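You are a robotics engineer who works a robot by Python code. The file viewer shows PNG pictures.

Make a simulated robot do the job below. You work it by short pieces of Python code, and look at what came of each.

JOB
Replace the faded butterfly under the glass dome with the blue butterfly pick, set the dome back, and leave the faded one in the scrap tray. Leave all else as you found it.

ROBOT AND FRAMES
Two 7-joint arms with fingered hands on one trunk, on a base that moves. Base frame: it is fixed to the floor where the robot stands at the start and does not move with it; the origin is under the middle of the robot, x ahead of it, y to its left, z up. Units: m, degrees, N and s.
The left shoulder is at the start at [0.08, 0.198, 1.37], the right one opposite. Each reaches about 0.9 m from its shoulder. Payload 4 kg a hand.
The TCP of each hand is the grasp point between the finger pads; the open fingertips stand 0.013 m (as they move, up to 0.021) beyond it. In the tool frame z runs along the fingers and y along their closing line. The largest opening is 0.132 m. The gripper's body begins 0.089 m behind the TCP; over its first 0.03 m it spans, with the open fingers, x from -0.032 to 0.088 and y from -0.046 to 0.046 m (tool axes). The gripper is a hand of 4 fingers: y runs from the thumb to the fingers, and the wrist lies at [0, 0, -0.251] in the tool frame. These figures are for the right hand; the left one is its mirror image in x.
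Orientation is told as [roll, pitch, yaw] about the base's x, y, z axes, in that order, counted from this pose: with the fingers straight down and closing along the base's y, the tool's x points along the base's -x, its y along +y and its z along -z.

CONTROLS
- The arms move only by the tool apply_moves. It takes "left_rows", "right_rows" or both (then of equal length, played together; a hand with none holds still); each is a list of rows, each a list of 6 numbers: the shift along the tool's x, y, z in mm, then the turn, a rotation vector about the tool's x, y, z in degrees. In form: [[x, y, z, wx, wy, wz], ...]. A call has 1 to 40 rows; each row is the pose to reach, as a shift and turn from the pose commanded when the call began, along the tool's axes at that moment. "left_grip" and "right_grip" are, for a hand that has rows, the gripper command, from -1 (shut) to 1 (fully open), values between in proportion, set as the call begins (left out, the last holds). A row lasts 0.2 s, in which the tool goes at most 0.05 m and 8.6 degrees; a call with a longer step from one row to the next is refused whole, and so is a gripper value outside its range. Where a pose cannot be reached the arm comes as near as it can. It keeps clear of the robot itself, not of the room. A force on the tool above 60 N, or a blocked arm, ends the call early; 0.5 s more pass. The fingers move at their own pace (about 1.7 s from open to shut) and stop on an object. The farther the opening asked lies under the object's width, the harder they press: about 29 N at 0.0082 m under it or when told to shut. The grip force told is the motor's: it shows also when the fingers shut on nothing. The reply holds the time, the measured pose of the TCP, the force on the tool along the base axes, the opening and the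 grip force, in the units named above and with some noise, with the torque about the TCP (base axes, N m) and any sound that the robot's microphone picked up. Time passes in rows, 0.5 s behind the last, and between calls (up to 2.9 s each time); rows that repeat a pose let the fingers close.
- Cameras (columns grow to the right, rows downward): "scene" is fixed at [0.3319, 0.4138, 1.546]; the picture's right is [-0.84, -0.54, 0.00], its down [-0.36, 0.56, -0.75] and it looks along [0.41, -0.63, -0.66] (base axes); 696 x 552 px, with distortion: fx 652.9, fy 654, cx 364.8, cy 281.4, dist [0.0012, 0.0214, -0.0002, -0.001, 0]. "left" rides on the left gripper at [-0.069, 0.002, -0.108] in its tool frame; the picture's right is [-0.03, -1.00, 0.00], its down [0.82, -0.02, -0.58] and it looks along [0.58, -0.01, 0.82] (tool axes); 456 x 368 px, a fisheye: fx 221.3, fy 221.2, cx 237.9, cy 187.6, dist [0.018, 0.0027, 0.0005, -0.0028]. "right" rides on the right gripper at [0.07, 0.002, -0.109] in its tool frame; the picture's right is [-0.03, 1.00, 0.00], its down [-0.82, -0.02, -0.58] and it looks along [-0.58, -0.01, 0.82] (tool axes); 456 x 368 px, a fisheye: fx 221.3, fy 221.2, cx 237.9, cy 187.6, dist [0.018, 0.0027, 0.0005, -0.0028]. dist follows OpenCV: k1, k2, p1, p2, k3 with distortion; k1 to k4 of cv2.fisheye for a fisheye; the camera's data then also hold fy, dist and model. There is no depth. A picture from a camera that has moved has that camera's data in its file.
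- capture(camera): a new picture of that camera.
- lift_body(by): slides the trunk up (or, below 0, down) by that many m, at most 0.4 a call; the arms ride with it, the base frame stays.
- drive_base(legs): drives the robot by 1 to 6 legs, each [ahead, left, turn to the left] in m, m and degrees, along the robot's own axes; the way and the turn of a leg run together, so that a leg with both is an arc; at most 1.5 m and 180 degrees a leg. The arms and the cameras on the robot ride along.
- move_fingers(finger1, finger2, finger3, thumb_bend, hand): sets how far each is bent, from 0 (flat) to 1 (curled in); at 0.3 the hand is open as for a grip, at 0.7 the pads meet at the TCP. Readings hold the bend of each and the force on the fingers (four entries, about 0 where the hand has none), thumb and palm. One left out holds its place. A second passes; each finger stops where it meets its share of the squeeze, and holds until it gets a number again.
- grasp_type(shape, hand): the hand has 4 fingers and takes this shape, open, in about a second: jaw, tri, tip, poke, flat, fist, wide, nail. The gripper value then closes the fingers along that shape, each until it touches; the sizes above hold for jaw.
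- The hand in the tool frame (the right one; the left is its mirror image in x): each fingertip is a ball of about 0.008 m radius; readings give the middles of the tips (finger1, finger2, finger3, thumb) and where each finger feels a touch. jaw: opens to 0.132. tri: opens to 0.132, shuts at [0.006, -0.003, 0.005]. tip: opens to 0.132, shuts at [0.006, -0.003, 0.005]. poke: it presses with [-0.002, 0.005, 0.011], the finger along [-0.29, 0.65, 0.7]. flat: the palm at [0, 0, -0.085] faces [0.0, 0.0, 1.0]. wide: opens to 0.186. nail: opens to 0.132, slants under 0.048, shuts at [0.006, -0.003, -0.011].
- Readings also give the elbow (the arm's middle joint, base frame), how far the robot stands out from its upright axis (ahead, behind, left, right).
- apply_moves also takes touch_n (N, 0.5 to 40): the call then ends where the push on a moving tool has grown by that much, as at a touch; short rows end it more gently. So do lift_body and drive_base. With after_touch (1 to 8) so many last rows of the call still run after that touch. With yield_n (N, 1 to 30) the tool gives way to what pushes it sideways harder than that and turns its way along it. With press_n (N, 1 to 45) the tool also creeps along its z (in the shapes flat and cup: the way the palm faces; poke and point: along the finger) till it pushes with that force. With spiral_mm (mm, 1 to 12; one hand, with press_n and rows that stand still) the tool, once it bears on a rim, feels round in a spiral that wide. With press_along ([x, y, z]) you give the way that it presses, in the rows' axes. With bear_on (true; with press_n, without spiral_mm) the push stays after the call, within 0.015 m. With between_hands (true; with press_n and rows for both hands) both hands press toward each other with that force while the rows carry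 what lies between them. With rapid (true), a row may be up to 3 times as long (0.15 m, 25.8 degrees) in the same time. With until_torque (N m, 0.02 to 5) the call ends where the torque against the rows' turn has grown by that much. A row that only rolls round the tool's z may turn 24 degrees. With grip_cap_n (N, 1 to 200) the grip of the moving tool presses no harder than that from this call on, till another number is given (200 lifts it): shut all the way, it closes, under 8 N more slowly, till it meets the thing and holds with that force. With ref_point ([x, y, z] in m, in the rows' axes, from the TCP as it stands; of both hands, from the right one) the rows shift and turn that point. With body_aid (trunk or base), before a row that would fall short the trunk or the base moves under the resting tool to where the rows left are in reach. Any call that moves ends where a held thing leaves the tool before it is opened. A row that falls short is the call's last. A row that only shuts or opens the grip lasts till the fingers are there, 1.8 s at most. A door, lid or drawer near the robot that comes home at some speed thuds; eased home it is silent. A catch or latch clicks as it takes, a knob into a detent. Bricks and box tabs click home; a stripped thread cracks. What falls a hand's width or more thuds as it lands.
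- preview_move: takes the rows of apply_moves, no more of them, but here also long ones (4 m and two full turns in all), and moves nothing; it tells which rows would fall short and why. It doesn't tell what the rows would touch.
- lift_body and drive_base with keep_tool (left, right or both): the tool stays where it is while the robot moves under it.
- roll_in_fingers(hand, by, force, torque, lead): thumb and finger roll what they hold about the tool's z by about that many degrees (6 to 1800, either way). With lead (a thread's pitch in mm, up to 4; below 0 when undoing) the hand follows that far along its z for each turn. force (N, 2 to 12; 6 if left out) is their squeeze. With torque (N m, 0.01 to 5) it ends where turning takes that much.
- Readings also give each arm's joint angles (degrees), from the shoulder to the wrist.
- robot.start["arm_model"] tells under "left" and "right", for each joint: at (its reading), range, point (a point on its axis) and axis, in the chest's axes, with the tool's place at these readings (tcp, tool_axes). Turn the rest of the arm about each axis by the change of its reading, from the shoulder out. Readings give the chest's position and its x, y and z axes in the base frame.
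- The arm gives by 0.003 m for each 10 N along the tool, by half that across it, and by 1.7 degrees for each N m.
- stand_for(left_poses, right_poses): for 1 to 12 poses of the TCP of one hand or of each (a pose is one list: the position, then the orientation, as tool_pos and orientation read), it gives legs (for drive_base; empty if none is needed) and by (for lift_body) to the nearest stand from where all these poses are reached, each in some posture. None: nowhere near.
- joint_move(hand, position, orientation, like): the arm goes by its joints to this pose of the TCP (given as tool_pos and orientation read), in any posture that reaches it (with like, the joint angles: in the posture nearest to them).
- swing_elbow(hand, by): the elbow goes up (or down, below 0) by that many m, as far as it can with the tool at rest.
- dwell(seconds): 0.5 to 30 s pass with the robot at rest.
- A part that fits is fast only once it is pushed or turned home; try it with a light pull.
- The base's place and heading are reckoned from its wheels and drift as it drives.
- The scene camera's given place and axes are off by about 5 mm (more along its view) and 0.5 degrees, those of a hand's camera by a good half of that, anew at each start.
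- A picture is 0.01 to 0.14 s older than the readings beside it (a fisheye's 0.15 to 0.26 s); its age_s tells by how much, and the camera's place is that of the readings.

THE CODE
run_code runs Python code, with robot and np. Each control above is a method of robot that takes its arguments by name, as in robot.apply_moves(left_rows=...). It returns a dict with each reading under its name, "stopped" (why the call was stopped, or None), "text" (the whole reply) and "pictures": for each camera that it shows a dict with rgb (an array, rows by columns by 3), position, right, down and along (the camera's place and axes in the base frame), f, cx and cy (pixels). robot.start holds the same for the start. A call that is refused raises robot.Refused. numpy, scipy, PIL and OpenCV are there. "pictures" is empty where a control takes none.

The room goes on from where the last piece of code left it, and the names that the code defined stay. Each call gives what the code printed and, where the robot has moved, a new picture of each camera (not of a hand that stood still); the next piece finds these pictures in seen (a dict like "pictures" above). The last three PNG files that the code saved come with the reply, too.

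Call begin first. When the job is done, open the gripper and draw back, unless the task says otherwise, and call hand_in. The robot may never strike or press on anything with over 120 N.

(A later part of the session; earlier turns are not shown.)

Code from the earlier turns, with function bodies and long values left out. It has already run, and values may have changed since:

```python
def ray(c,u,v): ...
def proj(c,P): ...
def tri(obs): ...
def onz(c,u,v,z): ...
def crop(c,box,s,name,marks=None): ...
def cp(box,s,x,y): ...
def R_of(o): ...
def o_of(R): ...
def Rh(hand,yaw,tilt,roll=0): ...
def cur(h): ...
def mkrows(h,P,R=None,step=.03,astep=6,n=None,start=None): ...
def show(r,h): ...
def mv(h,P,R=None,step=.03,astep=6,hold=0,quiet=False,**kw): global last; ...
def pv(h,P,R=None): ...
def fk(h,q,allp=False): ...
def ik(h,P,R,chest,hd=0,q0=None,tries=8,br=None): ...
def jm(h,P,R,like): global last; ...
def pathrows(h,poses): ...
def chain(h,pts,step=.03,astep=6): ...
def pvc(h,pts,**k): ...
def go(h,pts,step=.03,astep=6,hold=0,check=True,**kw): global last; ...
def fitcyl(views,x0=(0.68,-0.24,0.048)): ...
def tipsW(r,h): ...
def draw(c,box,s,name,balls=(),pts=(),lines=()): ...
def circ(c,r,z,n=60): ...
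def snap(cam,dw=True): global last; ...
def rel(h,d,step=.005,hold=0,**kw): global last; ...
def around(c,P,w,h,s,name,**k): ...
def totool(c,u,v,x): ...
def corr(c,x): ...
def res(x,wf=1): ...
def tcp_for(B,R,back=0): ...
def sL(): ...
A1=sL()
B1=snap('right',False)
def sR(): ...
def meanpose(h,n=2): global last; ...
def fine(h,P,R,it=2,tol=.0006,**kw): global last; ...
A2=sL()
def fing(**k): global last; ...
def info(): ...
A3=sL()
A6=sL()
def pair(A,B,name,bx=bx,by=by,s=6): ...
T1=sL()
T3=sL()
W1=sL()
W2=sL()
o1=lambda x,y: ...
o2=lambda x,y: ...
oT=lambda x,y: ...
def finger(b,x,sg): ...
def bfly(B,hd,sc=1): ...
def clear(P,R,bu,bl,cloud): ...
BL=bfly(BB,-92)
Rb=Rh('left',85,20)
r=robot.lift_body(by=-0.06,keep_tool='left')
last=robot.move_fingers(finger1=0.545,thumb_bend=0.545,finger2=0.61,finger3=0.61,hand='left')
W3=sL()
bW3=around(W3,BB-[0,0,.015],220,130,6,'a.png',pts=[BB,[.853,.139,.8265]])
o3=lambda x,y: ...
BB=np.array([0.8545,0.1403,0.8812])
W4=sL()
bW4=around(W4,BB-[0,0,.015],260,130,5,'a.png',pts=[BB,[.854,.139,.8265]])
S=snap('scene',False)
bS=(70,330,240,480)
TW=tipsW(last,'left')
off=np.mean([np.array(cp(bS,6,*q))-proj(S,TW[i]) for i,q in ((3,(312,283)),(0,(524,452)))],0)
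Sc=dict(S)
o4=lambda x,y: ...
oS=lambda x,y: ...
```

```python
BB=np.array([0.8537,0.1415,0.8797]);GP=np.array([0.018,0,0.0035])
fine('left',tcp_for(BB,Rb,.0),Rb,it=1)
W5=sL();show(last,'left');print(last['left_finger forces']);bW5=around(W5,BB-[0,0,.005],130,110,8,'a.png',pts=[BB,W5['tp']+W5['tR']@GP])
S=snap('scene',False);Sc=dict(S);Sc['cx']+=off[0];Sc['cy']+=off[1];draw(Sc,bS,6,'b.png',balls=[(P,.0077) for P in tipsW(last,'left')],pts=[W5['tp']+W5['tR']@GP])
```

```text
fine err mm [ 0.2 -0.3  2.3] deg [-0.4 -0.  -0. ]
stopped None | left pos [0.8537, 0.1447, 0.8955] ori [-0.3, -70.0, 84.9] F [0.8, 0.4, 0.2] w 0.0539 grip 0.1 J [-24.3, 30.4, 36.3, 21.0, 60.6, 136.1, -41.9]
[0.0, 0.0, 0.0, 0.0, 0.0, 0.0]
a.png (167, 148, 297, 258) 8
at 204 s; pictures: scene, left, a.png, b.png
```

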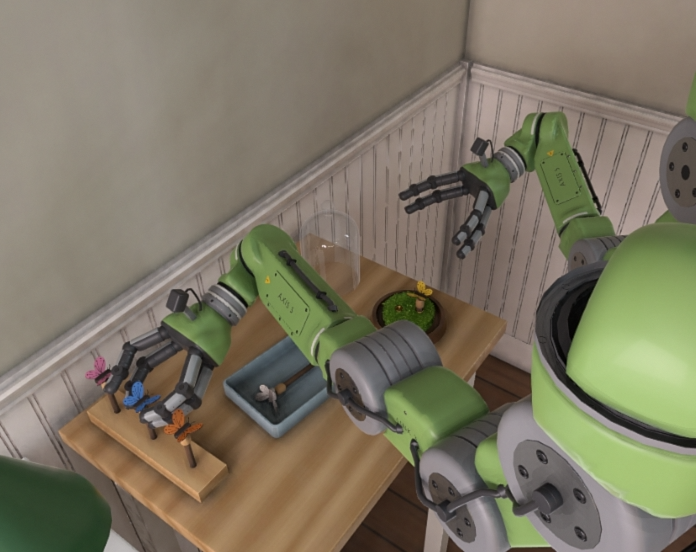

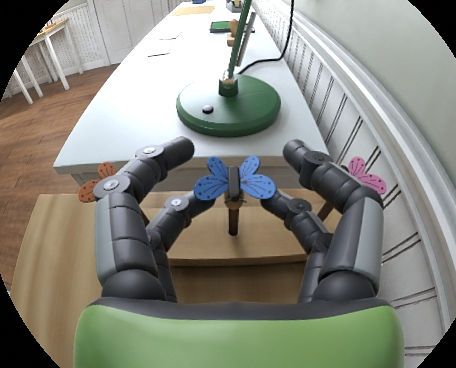

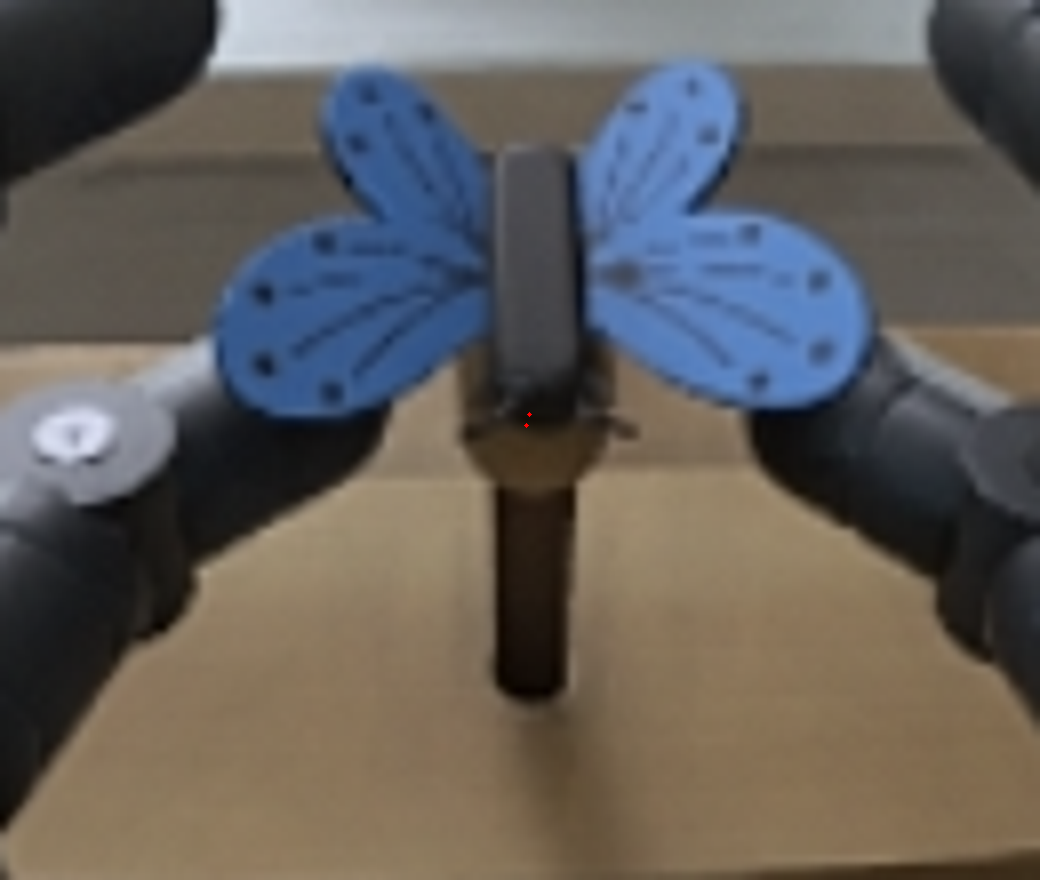

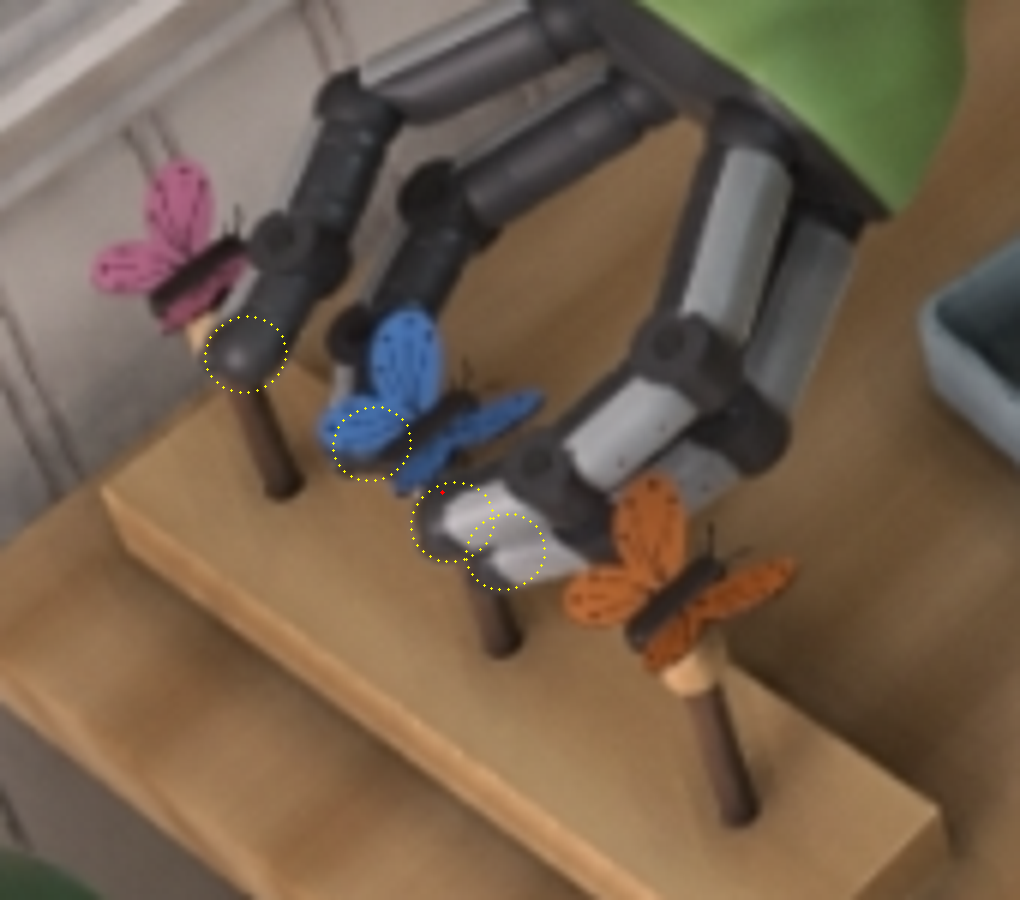

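```python
for n,c in dict(A2=A2,A3=A3,A6=A6,T1=T1,T3=T3,W1=W1,W2=W2,W3=W3,W4=W4,W5=W5).items():
    print(n,c['tR'].T@(c['position']-c['tp']),c['tR'].T@c['along'],c['tR'].T@c['right'],proj(c,c['tp']+c['tR']@GP))
print(bW5,W5['tips'])
```

```text
A2 [-0.0728  0.0001 -0.1134] [ 0.5786 -0.0206  0.8154] [-0.028  -0.9996 -0.0055] [233.2469 197.1665]
A3 [-0.0728 -0.0001 -0.1134] [ 0.5782 -0.0195  0.8157] [-0.0284 -0.9996 -0.0038] [233.2825 197.2535]
A6 [-0.0734  0.0016 -0.1142] [ 0.5781 -0.0201  0.8157] [-0.0292 -0.9996 -0.004 ] [235.5981 197.2839]
T1 [-0.0741  0.001  -0.1146] [ 0.5817 -0.0205  0.8132] [-0.0277 -0.9996 -0.0053] [234.6096 196.6608]
T3 [-0.0737  0.0015 -0.1135] [ 0.5785 -0.0205  0.8153] [-0.0296 -0.9995 -0.0041] [235.3642 198.0781]
W1 [-0.076   0.0014 -0.1141] [ 0.5811 -0.0231  0.8135] [-0.029  -0.9996 -0.0077] [234.6345 199.4485]
W2 [-0.074   0.0007 -0.1137] [ 0.5799 -0.0195  0.8144] [-0.0278 -0.9996 -0.0042] [234.4754 197.8604]
W3 [-0.0738 -0.0004 -0.1122] [ 0.5766 -0.0187  0.8168] [-0.0276 -0.9997 -0.0034] [232.9038 199.9418]
W4 [-0.0738  0.0009 -0.1147] [ 0.5777 -0.0203  0.816 ] [-0.0292 -0.9996 -0.0041] [234.5401 197.3498]
W5 [-0.0757 -0.0007 -0.1134] [ 0.5777 -0.0201  0.816 ] [-0.0303 -0.9995 -0.0031] [232.2075 200.6671]
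(167, 148, 297, 258) [[-0.0189  0.0352  0.0056]
 [ 0.0179  0.0226  0.0049]
 [ 0.0184 -0.0229  0.0049]
 [-0.0183 -0.0337  0.0057]]
at 204 s; pictures: none, as the robot has not moved
```

```python
P,R=cur('left');rel('left',R@[0,.0015,0]+[0,0,.0005],step=.001,hold=2)
fing(finger2=0.64,finger3=0.64)
W6=sL();crop(W6,(167,148,297,258),7,'a.png')
fing(finger2=0.78,finger3=0.78)
W7=sL();info();crop(W7,(167,148,297,258),7,'b.png')
```

```text
stopped None | left pos [0.8527, 0.1436, 0.8979] ori [-0.4, -70.1, 85.0] F [0.6, 0.4, 0.3] w 0.0539 grip 0.1 J [-24.3, 29.6, 37.2, 21.3, 60.3, 136.3, -42.5]
    left_mean force [0.63, -0.03, -0.07]
    left_finger forces [0.0, 0.1, 0.0, 0.0, 0.1, 0.0]
   left_tool_pos [0.8527, 0.1436, 0.8978]
   left_force [-0.5, 0.0, -0.3]
   left_mean force [0.05, -0.06, 0.17]
   left_width 0.0539
   left_finger_force 0.1
   left_bend [0.54, 0.64, 0.64, 0.54]
   left_finger forces [0.0, 0.0, 0.0, 0.0, 0.1, 0.0]
   left_fingertips [[-0.0189, 0.0352, 0.0056], [0.0178, 0.0183, 0.0055], [0.0181, -0.018, 0.0059], [-0.0183, -0.0337, 0.0057]]
   left_tool_pos [0.8527, 0.1436, 0.8978]
   left_force [-0.6, 0.6, -0.1]
   left_mean force [-0.42, 0.11, -0.26]
   left_width 0.0539
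   left_finger_force 6.9
   left_bend [0.54, 0.69, 0.69, 0.54]
   left_finger forces [0.0, 7.1, 7.0, 0.0, 0.0, 0.0]
   left_fingertips [[-0.0189, 0.0352, 0.0056], [0.0173, 0.0116, 0.0031], [0.018, -0.0126, 0.0035], [-0.0183, -0.0337, 0.0057]]
   left_touch [None, [0.0188, 0.0056, 0.002], [0.0186, -0.0067, 0.0017], None]
   left_tool_pos [0.8527, 0.1436, 0.8978]
   left_force [-0.3, 0.8, -0.5]
   left_mean force [0.38, 0.27, 0.0]
   left_width 0.0539
   left_finger_force 7.7
   left_bend [0.54, 0.69, 0.69, 0.54]
   left_finger forces [0.0, 7.0, 6.8, 0.1, 0.0, 0.0]
   left_fingertips [[-0.0189, 0.0352, 0.0056], [0.0173, 0.0116, 0.0031], [0.018, -0.0126, 0.0035], [-0.0183, -0.0337, 0.0057]]
   left_touch [None, [0.0186, 0.0061, 0.0023], [0.0188, -0.0071, 0.0023], None]
at 208 s; pictures: scene, a.png, b.png
```

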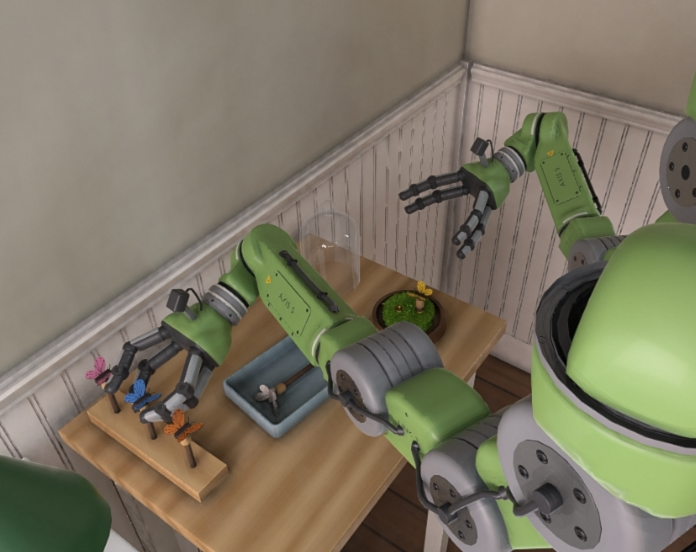

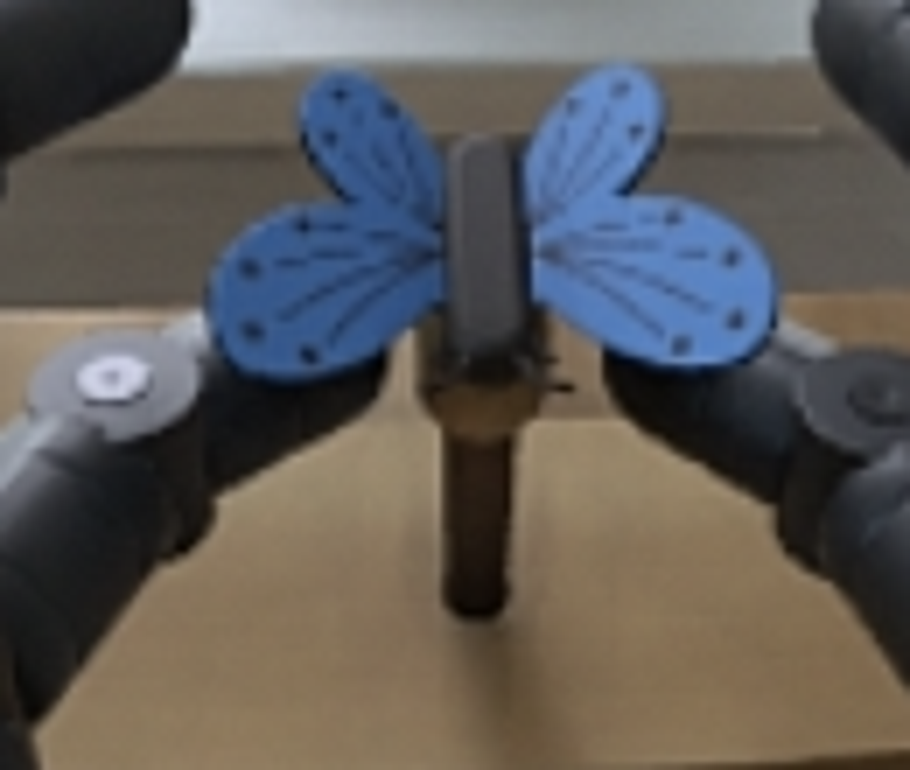

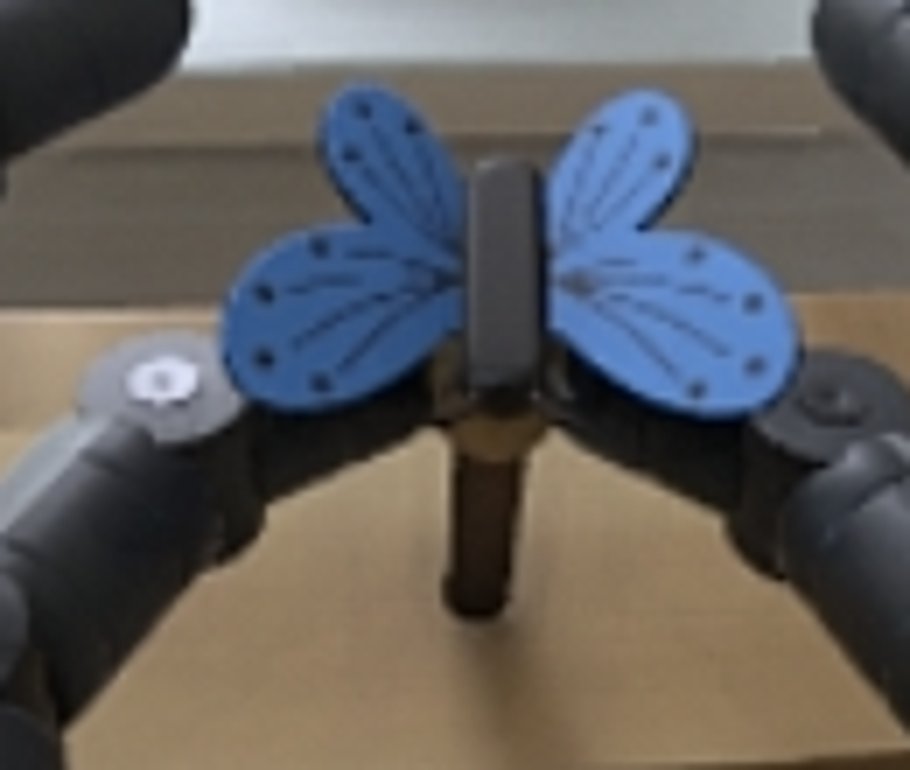

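```python
rel('left',[0,0,.012],step=.0015,touch_n=4,hold=2)
W8=sL();crop(W8,(147,138,317,278),5,'a.png')
rel('left',[0,0,.024],step=.002,touch_n=4,hold=2)
W9=sL();crop(W9,(147,138,317,278),5,'b.png')
S=snap('scene',False);crop(S,(70,310,240,510),5,'c.png')
```

```text
stopped None | left pos [0.8529, 0.1444, 0.9097] ori [-0.4, -70.1, 84.9] F [0.2, 0.3, 0.6] w 0.0539 grip 7.2 J [-24.3, 28.8, 39.6, 21.2, 59.0, 137.5, -44.9]
    left_mean force [-0.17, -0.19, -0.15]
    left_finger forces [0.0, 7.1, 7.0, 0.0, 0.1, 0.0]
    left_touch [None, [0.019, 0.0056, 0.002], [0.0184, -0.0067, 0.0022], None]
stopped None | left pos [0.8526, 0.1438, 0.9339] ori [-0.4, -70.1, 85.0] F [0.0, 0.4, 0.1] w 0.0539 grip 6.7 J [-24.3, 27.7, 44.2, 20.9, 56.5, 139.6, -49.4]
    left_mean force [0.17, -0.21, -0.4]
    left_finger forces [0.0, 7.1, 7.0, 0.0, 0.1, 0.1]
    left_touch [None, [0.0189, 0.0062, 0.0018], [0.019, -0.0065, 0.0019], None]
at 214 s; pictures: scene, left, a.png, b.png, c.png
```

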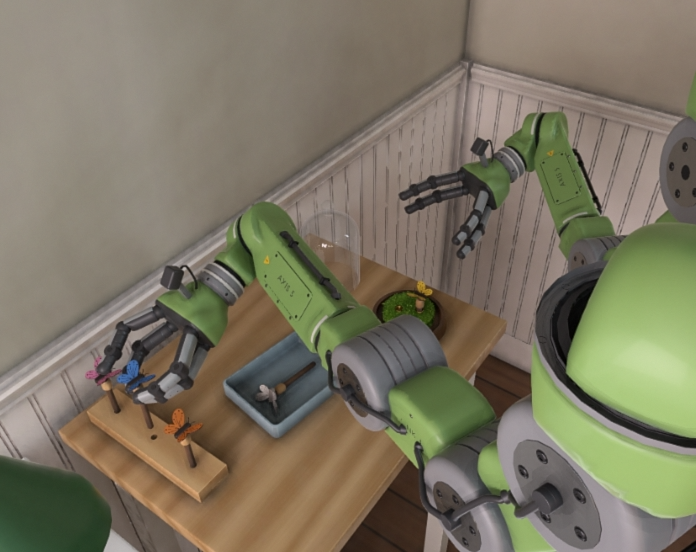

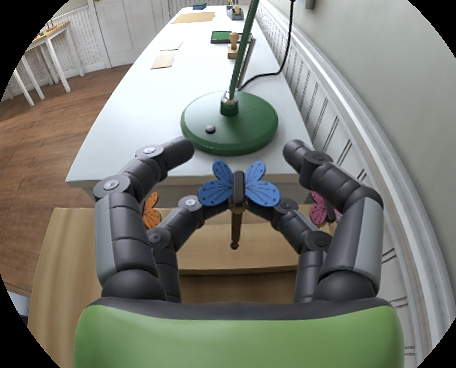

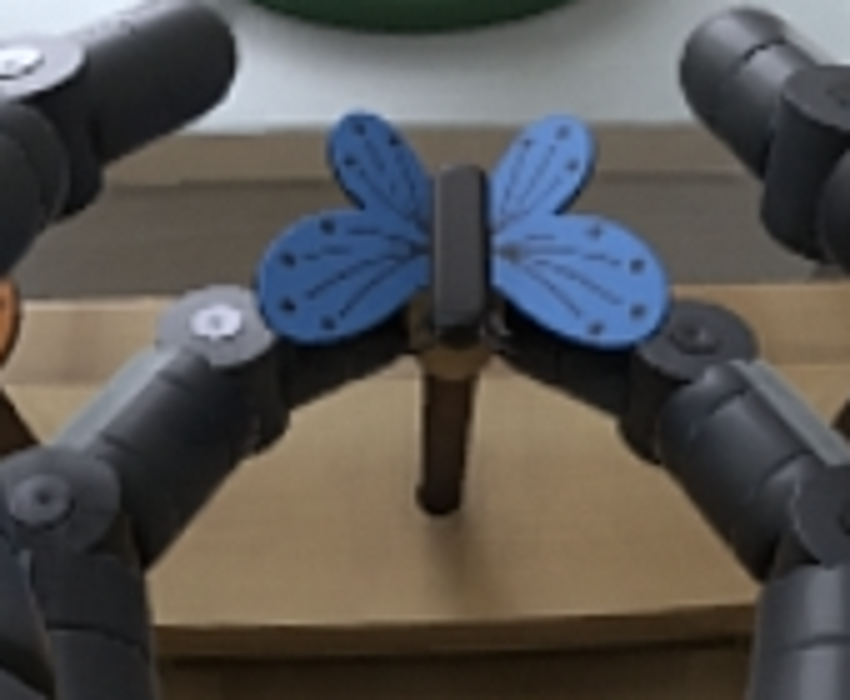

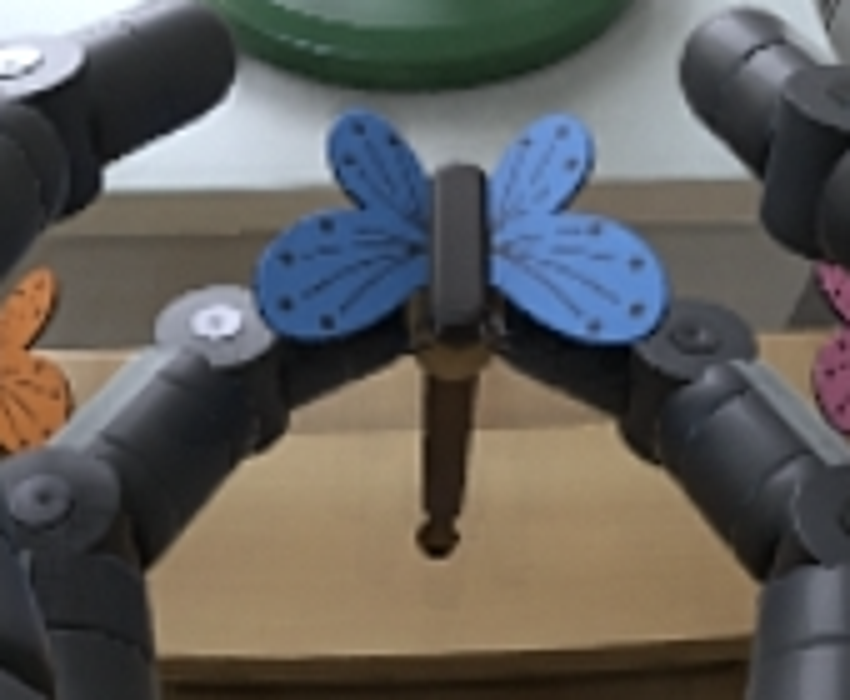

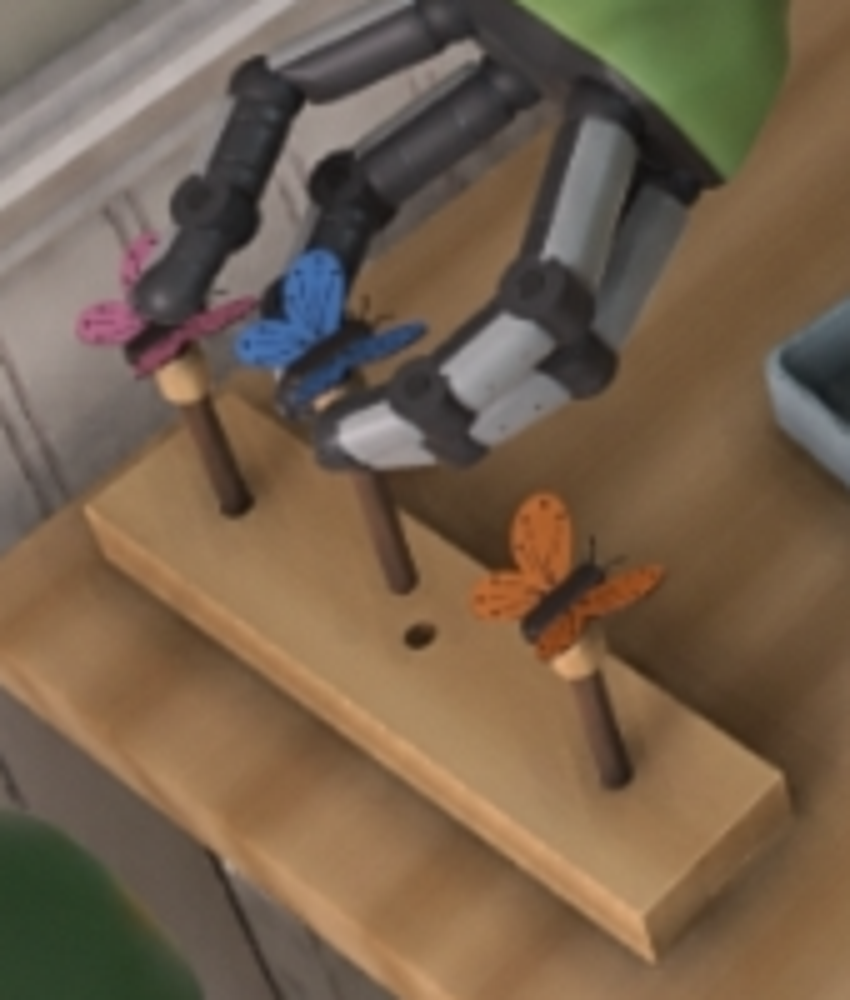

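```python
rel('left',[0,0,.075],step=.008)
H=np.array([0.6979,-0.2423,0.8355])
Ri=Rh('left',-25,20)
pts=[([0.79,0.02,1.01],Rh('left',50,20)),([0.72,-0.13,1.01],Rh('left',0,20)),(tcp_for(H+[0,0,.15],Ri),Ri)]
if pvc('left',pts+[(tcp_for(H+[0,0,.05],Ri),Ri)],step=.03,astep=6):
    go('left',pts,step=.015,astep=3.6)
    info();print(last['chest position']);show(last,'right')
```

```text
stopped None | left pos [0.8535, 0.1446, 1.0085] ori [-0.4, -70.0, 84.9] F [0.0, -0.6, 0.3] w 0.0539 grip 7.2 J [-24.4, 27.2, 55.1, 18.5, 49.6, 145.1, -61.7]
    left_finger forces [0.0, 7.1, 7.0, 0.0, 0.1, 0.0]
    left_touch [None, [0.0183, 0.0063, 0.0015], [0.0194, -0.0075, 0.0016], None]
every row is in reach
every row is in reach
stopped None | left pos [0.7015, -0.2458, 1.0036] ori [-0.6, -69.6, -24.3] F [0.0, 0.4, -0.2] w 0.0538 grip 6.7 J [-60.1, -35.3, 78.1, 76.0, 121.9, 70.1, -73.3]
   left_tool_pos [0.7015, -0.2458, 1.0036]
   left_force [0.0, 0.4, -0.2]
   left_width 0.0538
   left_finger_force 6.7
   left_bend [0.54, 0.69, 0.69, 0.54]
   left_finger forces [0.0, 6.8, 6.9, 0.0, 0.0, 0.1]
   left_fingertips [[-0.0189, 0.0352, 0.0056], [0.0173, 0.0116, 0.0031], [0.0184, -0.0121, 0.0015], [-0.0183, -0.0337, 0.0057]]
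   left_touch [None, [0.0185, 0.0059, 0.0018], [0.0195, -0.0063, 0.0015], None]
[0.2434, -0.0594, 1.2117]
stopped None | right pos [0.7233, -0.3953, 0.8999] ori [0.5, 67.9, -114.3] F [-0.8, -0.4, 2.0] w 0.1314 grip 0.0 J [49.1, 6.2, 36.6, 63.2, 147.1, -163.9, 80.8]
at 224 s; pictures: scene, left
```

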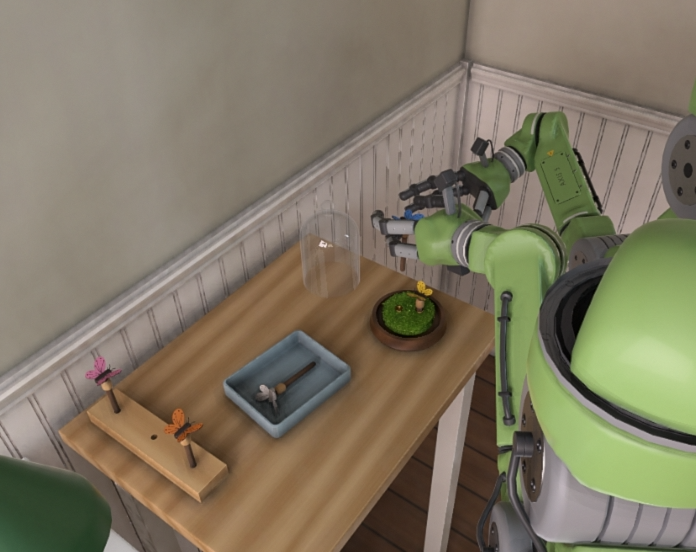

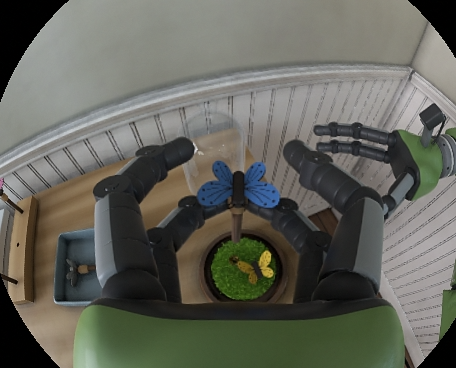

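```python
rel('left',[-.001,0.001,-.03],step=.004)
A7=sL();B7=sR();show(last,'left')
bx=(184,155,294,285);by=(104,0,204,130);pair(A7,B7,'a.png',bx,by,7)
```

```text
stopped None | left pos [0.7014, -0.2438, 0.9739] ori [-0.7, -69.6, -24.2] F [-0.2, 0.0, -0.8] w 0.0538 grip 6.3 J [-59.8, -36.2, 74.4, 76.5, 121.9, 66.0, -69.0]
    left_finger forces [0.0, 6.9, 7.0, 0.0, 0.0, 0.1]
    left_touch [None, [0.019, 0.0058, 0.0019], [0.0185, -0.006, 0.002], None]
stopped None | left pos [0.7014, -0.2439, 0.9741] ori [-0.7, -69.6, -24.2] F [0.1, -0.8, -0.4] w 0.0538 grip 6.9 J [-59.8, -36.2, 74.4, 76.4, 121.9, 66.0, -69.0]
at 226 s; pictures: scene, left, a.png
```

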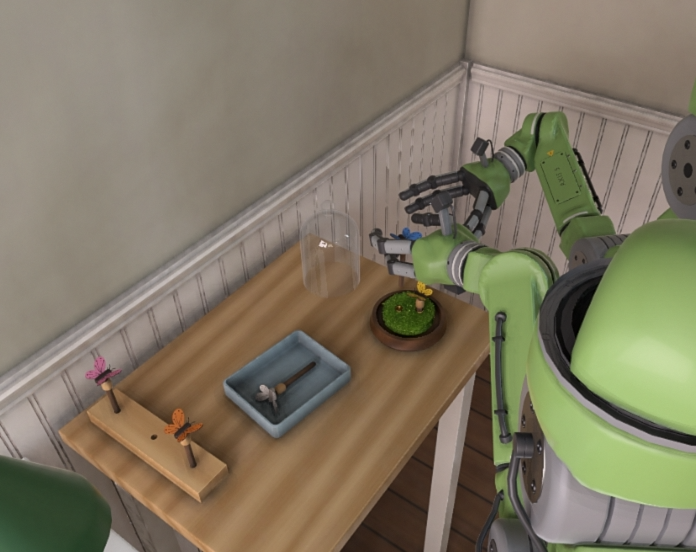

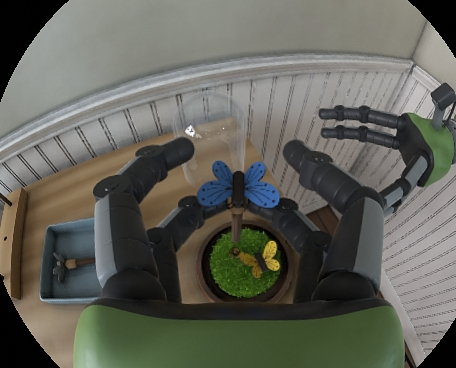

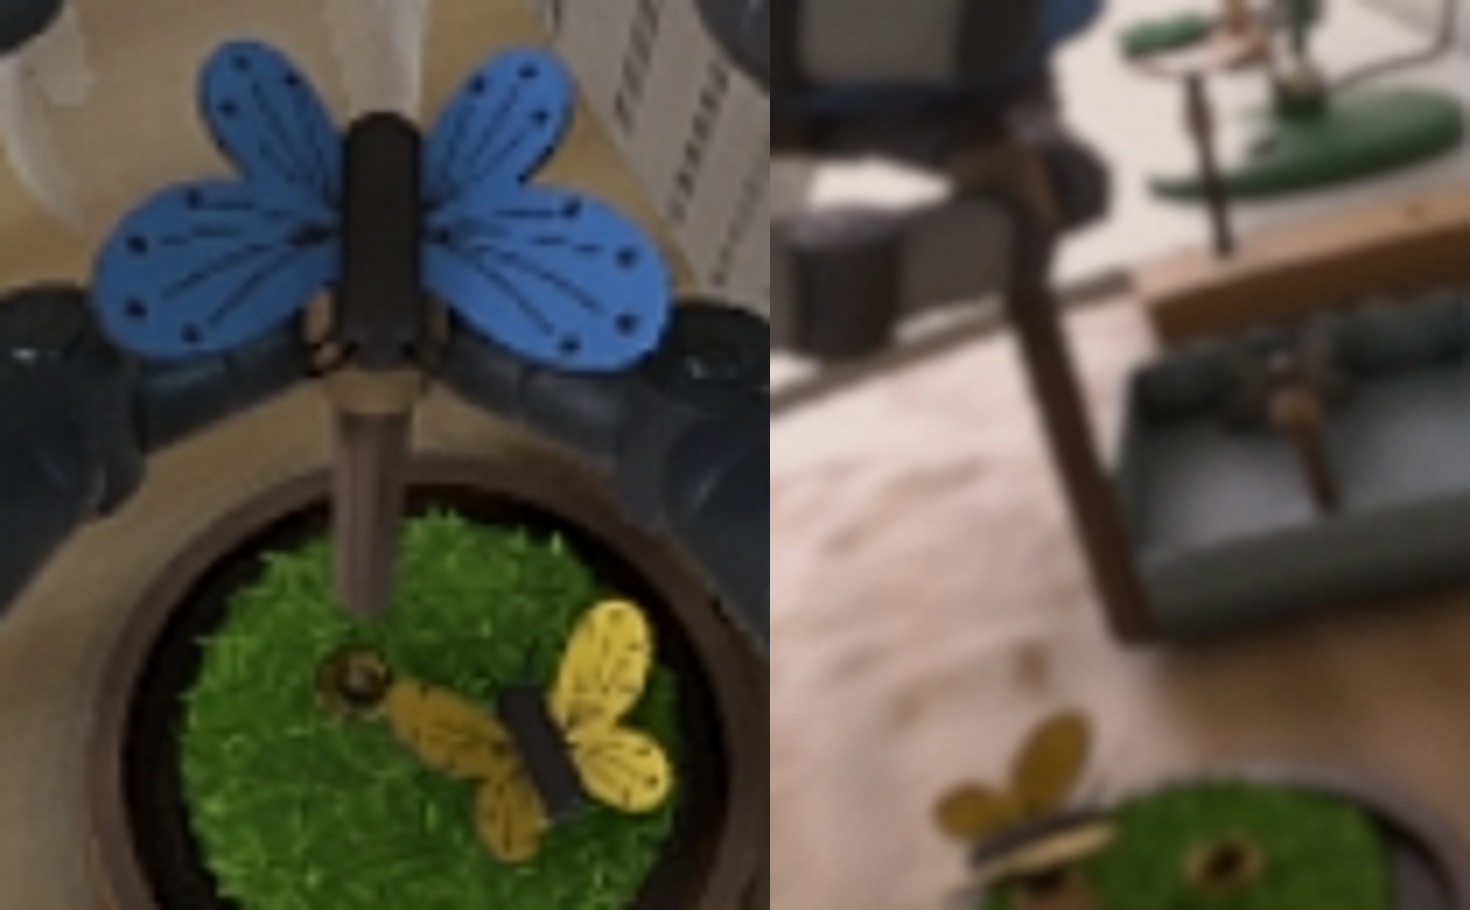

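```python
def axis(A,la,B,lb):
    ns=[]
    for c,l in ((A,la),(B,lb)):
        n=np.cross(ray(c,*l[0])[1],ray(c,*l[1])[1]);ns.append(n/np.linalg.norm(n))
    d=np.cross(*ns);d/=np.linalg.norm(d);return d*np.sign(d[2])
a=lambda x,y:cp(bx,7,x,y);b=lambda x,y:cp(by,7,x-770,y)
d=axis(A7,[a(372,420),a(363,600)],B7,[b(1035,320),b(1128,620)]);print('axis',d,np.degrees(np.arccos(d[2])))
tip,e=tri([(A7,*a(363,607)),(B7,*b(1135,635))]);print('tip',tip,e)
hole,e=tri([(A7,*a(355,683)),(B7,*b(1225,864))]);print('hole',hole,e)
P,R=cur('left');bead=P+R@[0.0185,-0.0003,0.0015];print('bead',bead,(bead-tip)/np.linalg.norm(bead-tip),np.linalg.norm(bead-tip))
# the faded pick as it stood in the socket, as a check of the method
print('faded',axis(A1,[cp((183,105),8,456,490),cp((183,105),8,448,730)],B1,[cp((102,31),8,470,520),cp((102,31),8,530,720)]))
```

```text
axis [-0.0094  0.0105  0.9999] 0.8062487170387719
tip [ 0.6942 -0.2411  0.8859] [0.0005, 0.0005]
hole [ 0.6974 -0.2427  0.8381] [0.0002, 0.0002]
bead [ 0.6967 -0.2421  0.9562] [ 0.0348 -0.0144  0.9993] 0.07034853320215946
faded [0.0089 0.0018 1.    ]
at 226 s; pictures: none, as the robot has not moved
```

```python
rel('left',[.0032,-.0016,-.005],step=.002)
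rel('left',[0,0,-.033],step=.003,touch_n=3,hold=2)
A8=sL();B8=sR();show(last,'left')
bx=(204,200,274,280);by=(129,65,199,145);pair(A8,B8,'a.png',bx,by,11)
```

```text
stopped None | left pos [0.7037, -0.2443, 0.9672] ori [-0.7, -69.6, -24.1] F [0.0, -0.4, -0.1] w 0.0538 grip 7.1 J [-59.7, -35.5, 73.6, 75.8, 121.9, 65.1, -68.2]
    left_finger forces [0.1, 6.9, 6.9, 0.0, 0.0, 0.1]
    left_touch [None, [0.0188, 0.006, 0.0027], [0.019, -0.0067, 0.0031], None]
stopped None | left pos [0.7048, -0.2439, 0.9338] ori [-0.7, -69.6, -24.2] F [-0.8, -0.1, 0.7] w 0.0538 grip 7.0 J [-59.5, -34.9, 69.3, 74.8, 121.2, 60.8, -63.3]
    left_mean force [0.03, 0.15, -0.09]
    left_finger forces [0.0, 6.9, 6.9, 0.1, 0.1, 0.0]
    left_touch [None, [0.0191, 0.0063, 0.0028], [0.0194, -0.0059, 0.002], None]
stopped None | left pos [0.7048, -0.244, 0.934] ori [-0.7, -69.6, -24.2] F [-0.8, 0.3, 0.2] w 0.0538 grip 6.8 J [-59.5, -34.9, 69.4, 74.8, 121.2, 60.8, -63.3]
at 231 s; pictures: scene, left, a.png
```

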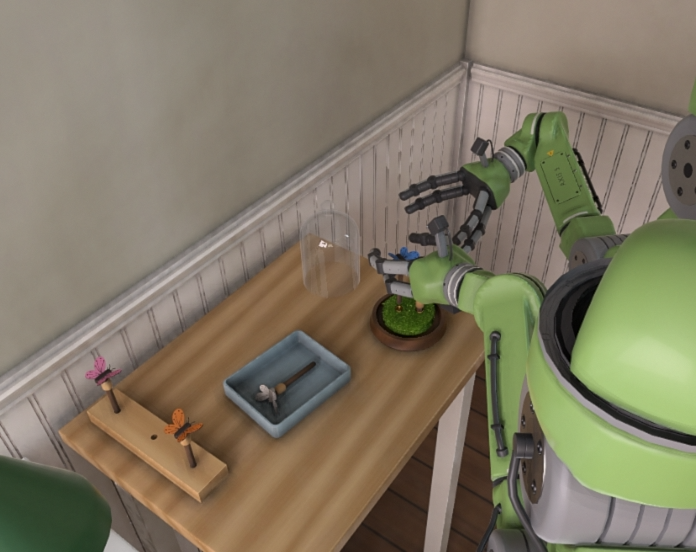

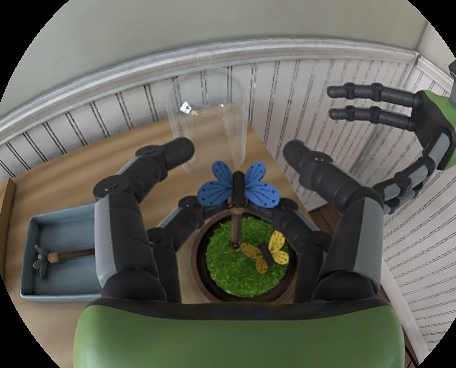

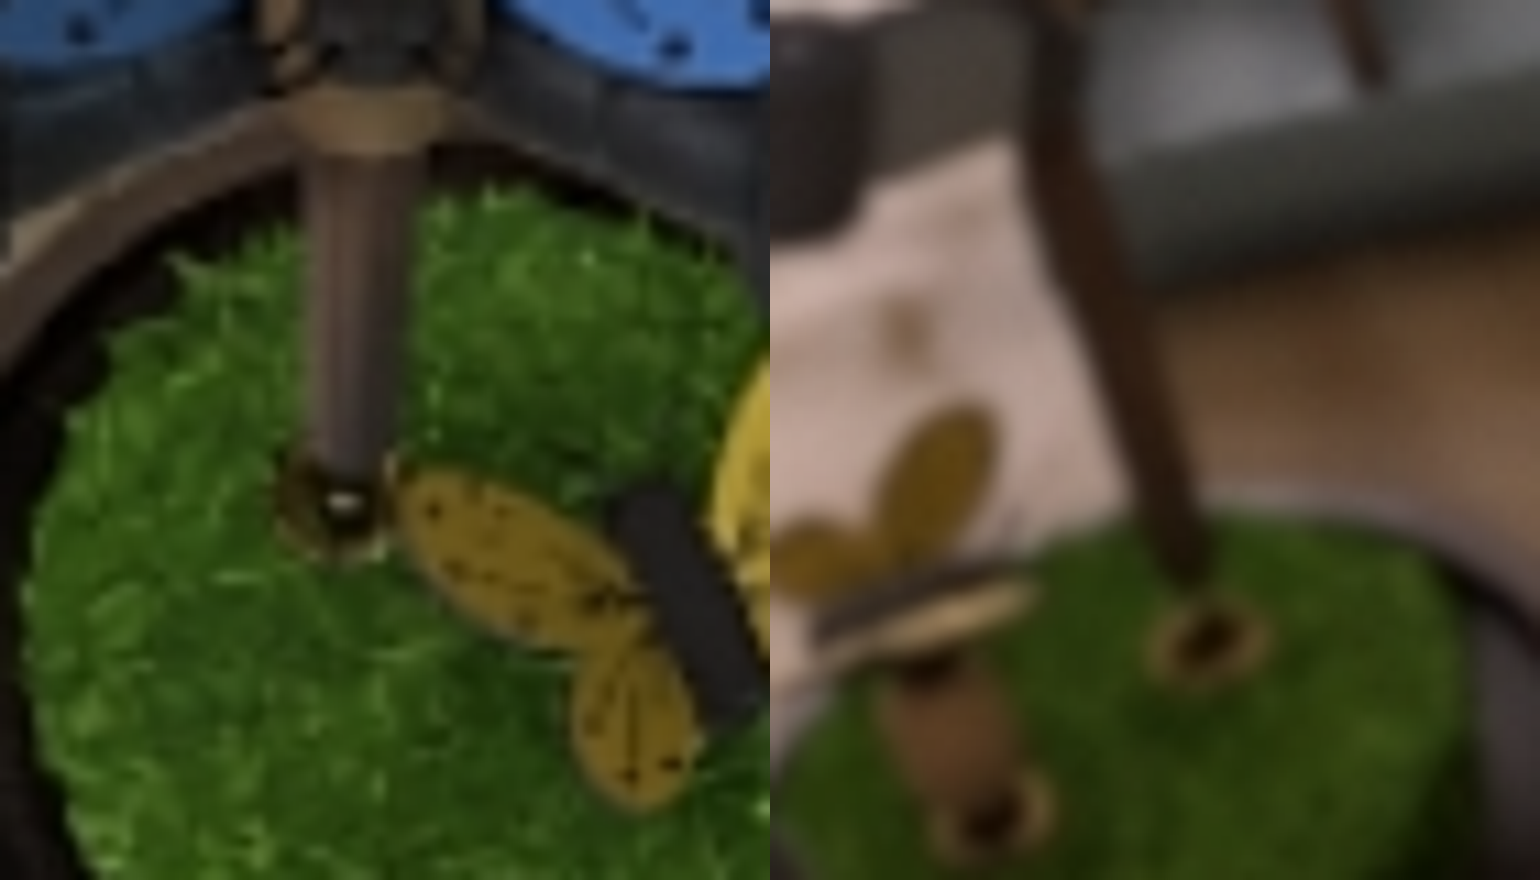

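```python
P,R=cur('left');rel('left',R@[0,.0009,0]+[0,0,-.006],step=.001,touch_n=2,hold=2)
A9=sL();B9=sR();pair(A9,B9,'a.png',bx,by,11)
```

```text
stopped None | left pos [0.7039, -0.2443, 0.9292] ori [-0.7, -69.6, -24.2] F [-0.6, -0.4, 0.6] w 0.0538 grip 6.9 J [-59.4, -34.9, 68.6, 74.6, 121.1, 60.0, -62.4]
    left_mean force [0.13, 0.23, -0.08]
    left_finger forces [0.0, 7.0, 6.9, 0.0, 0.1, 0.1]
    left_touch [None, [0.0187, 0.0061, 0.0016], [0.0196, -0.0061, 0.0021], None]
at 234 s; pictures: scene, left, a.png
```

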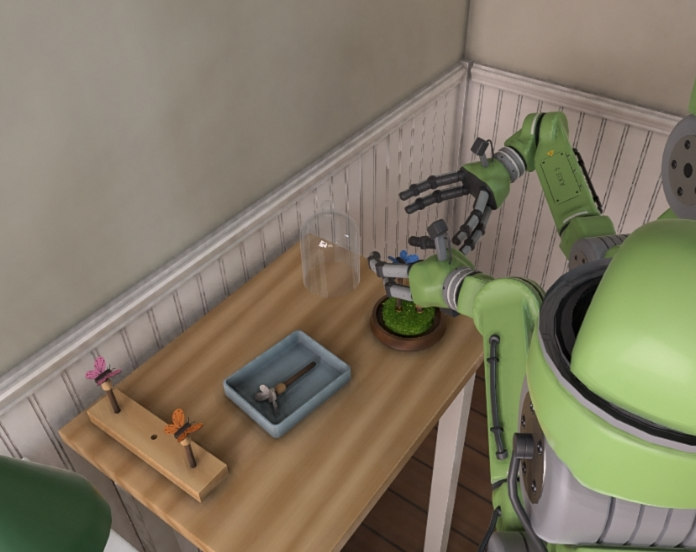

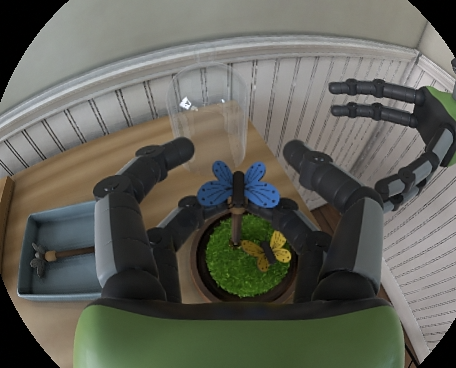

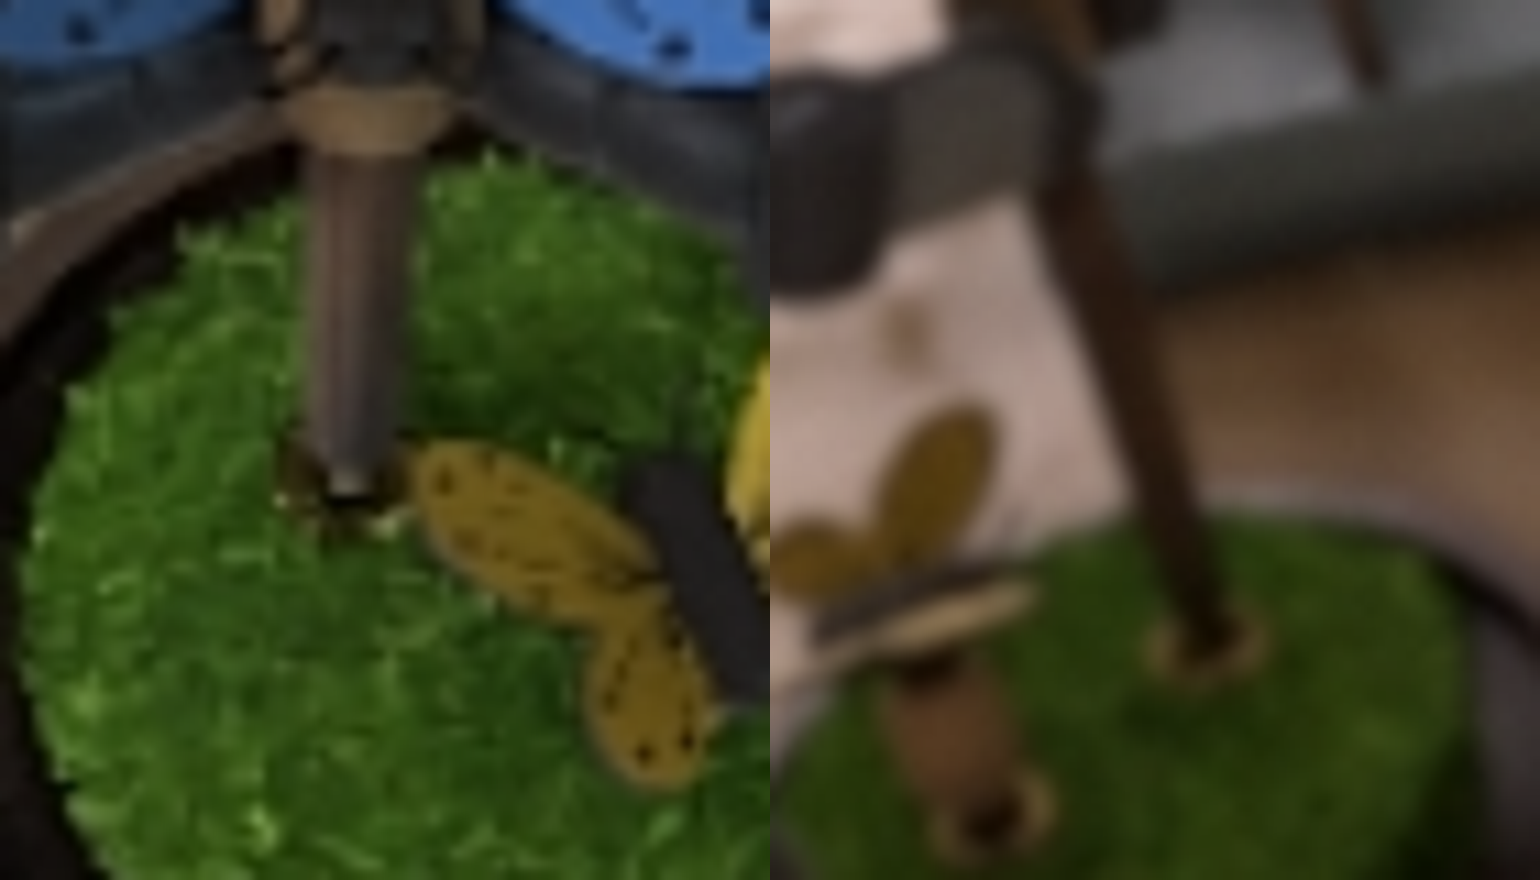

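```python
rel('left',[0,0,-.012],step=.001,touch_n=2,hold=2)
A10=sL();B10=sR();pair(A10,B10,'a.png',bx,by,11)
if not last['stopped']:
    rel('left',[0,0,-.015],step=.0007,touch_n=2)
    last=robot.dwell(seconds=1);info()
    A11=sL();B11=sR();pair(A11,B11,'b.png',bx,by,11)
```

```text
stopped None | left pos [0.7044, -0.2441, 0.9164] ori [-0.7, -69.6, -24.2] F [-0.3, 0.1, -1.1] w 0.0538 grip 6.7 J [-59.5, -34.4, 67.0, 74.1, 120.4, 58.6, -60.3]
    left_mean force [0.24, 0.1, -0.22]
    left_finger forces [0.1, 7.0, 6.8, 0.0, 0.1, 0.1]
    left_touch [None, [0.0184, 0.0059, 0.0022], [0.0187, -0.0057, 0.0018], None]
stopped stopped in row 19 (left hand): the force on the tool changed by as much as was asked; the commanded pose now lies on the row's line, as far along as the tool got | left pos [0.705, -0.2447, 0.9071] ori [-0.7, -69.6, -24.3] F [-0.2, 1.0, 0.6] w 0.0538 grip 7.4 J [-59.5, -33.8, 65.7, 73.4, 120.0, 57.4, -58.7]
    left_finger forces [0.0, 7.9, 6.8, 0.0, 0.0, 0.0]
    left_touch [None, [0.019, 0.0061, 0.002], [0.0188, -0.0061, 0.002], None]
   left_tool_pos [0.705, -0.2447, 0.9071]
   left_force [-0.4, 1.5, 0.5]
   left_mean force [-0.1, 1.13, 0.54]
   left_width 0.0538
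   left_finger_force 7.2
   left_bend [0.54, 0.69, 0.69, 0.54]
   left_finger forces [0.1, 7.9, 6.8, 0.0, 0.1, 0.0]
   left_fingertips [[-0.0189, 0.0352, 0.0056], [0.0173, 0.0116, 0.0031], [0.0184, -0.0121, 0.0015], [-0.0183, -0.0337, 0.0057]]
   left_touch [None, [0.0187, 0.0058, 0.0022], [0.0192, -0.0064, 0.0008], None]
at 243 s; pictures: scene, left, a.png, b.png
```

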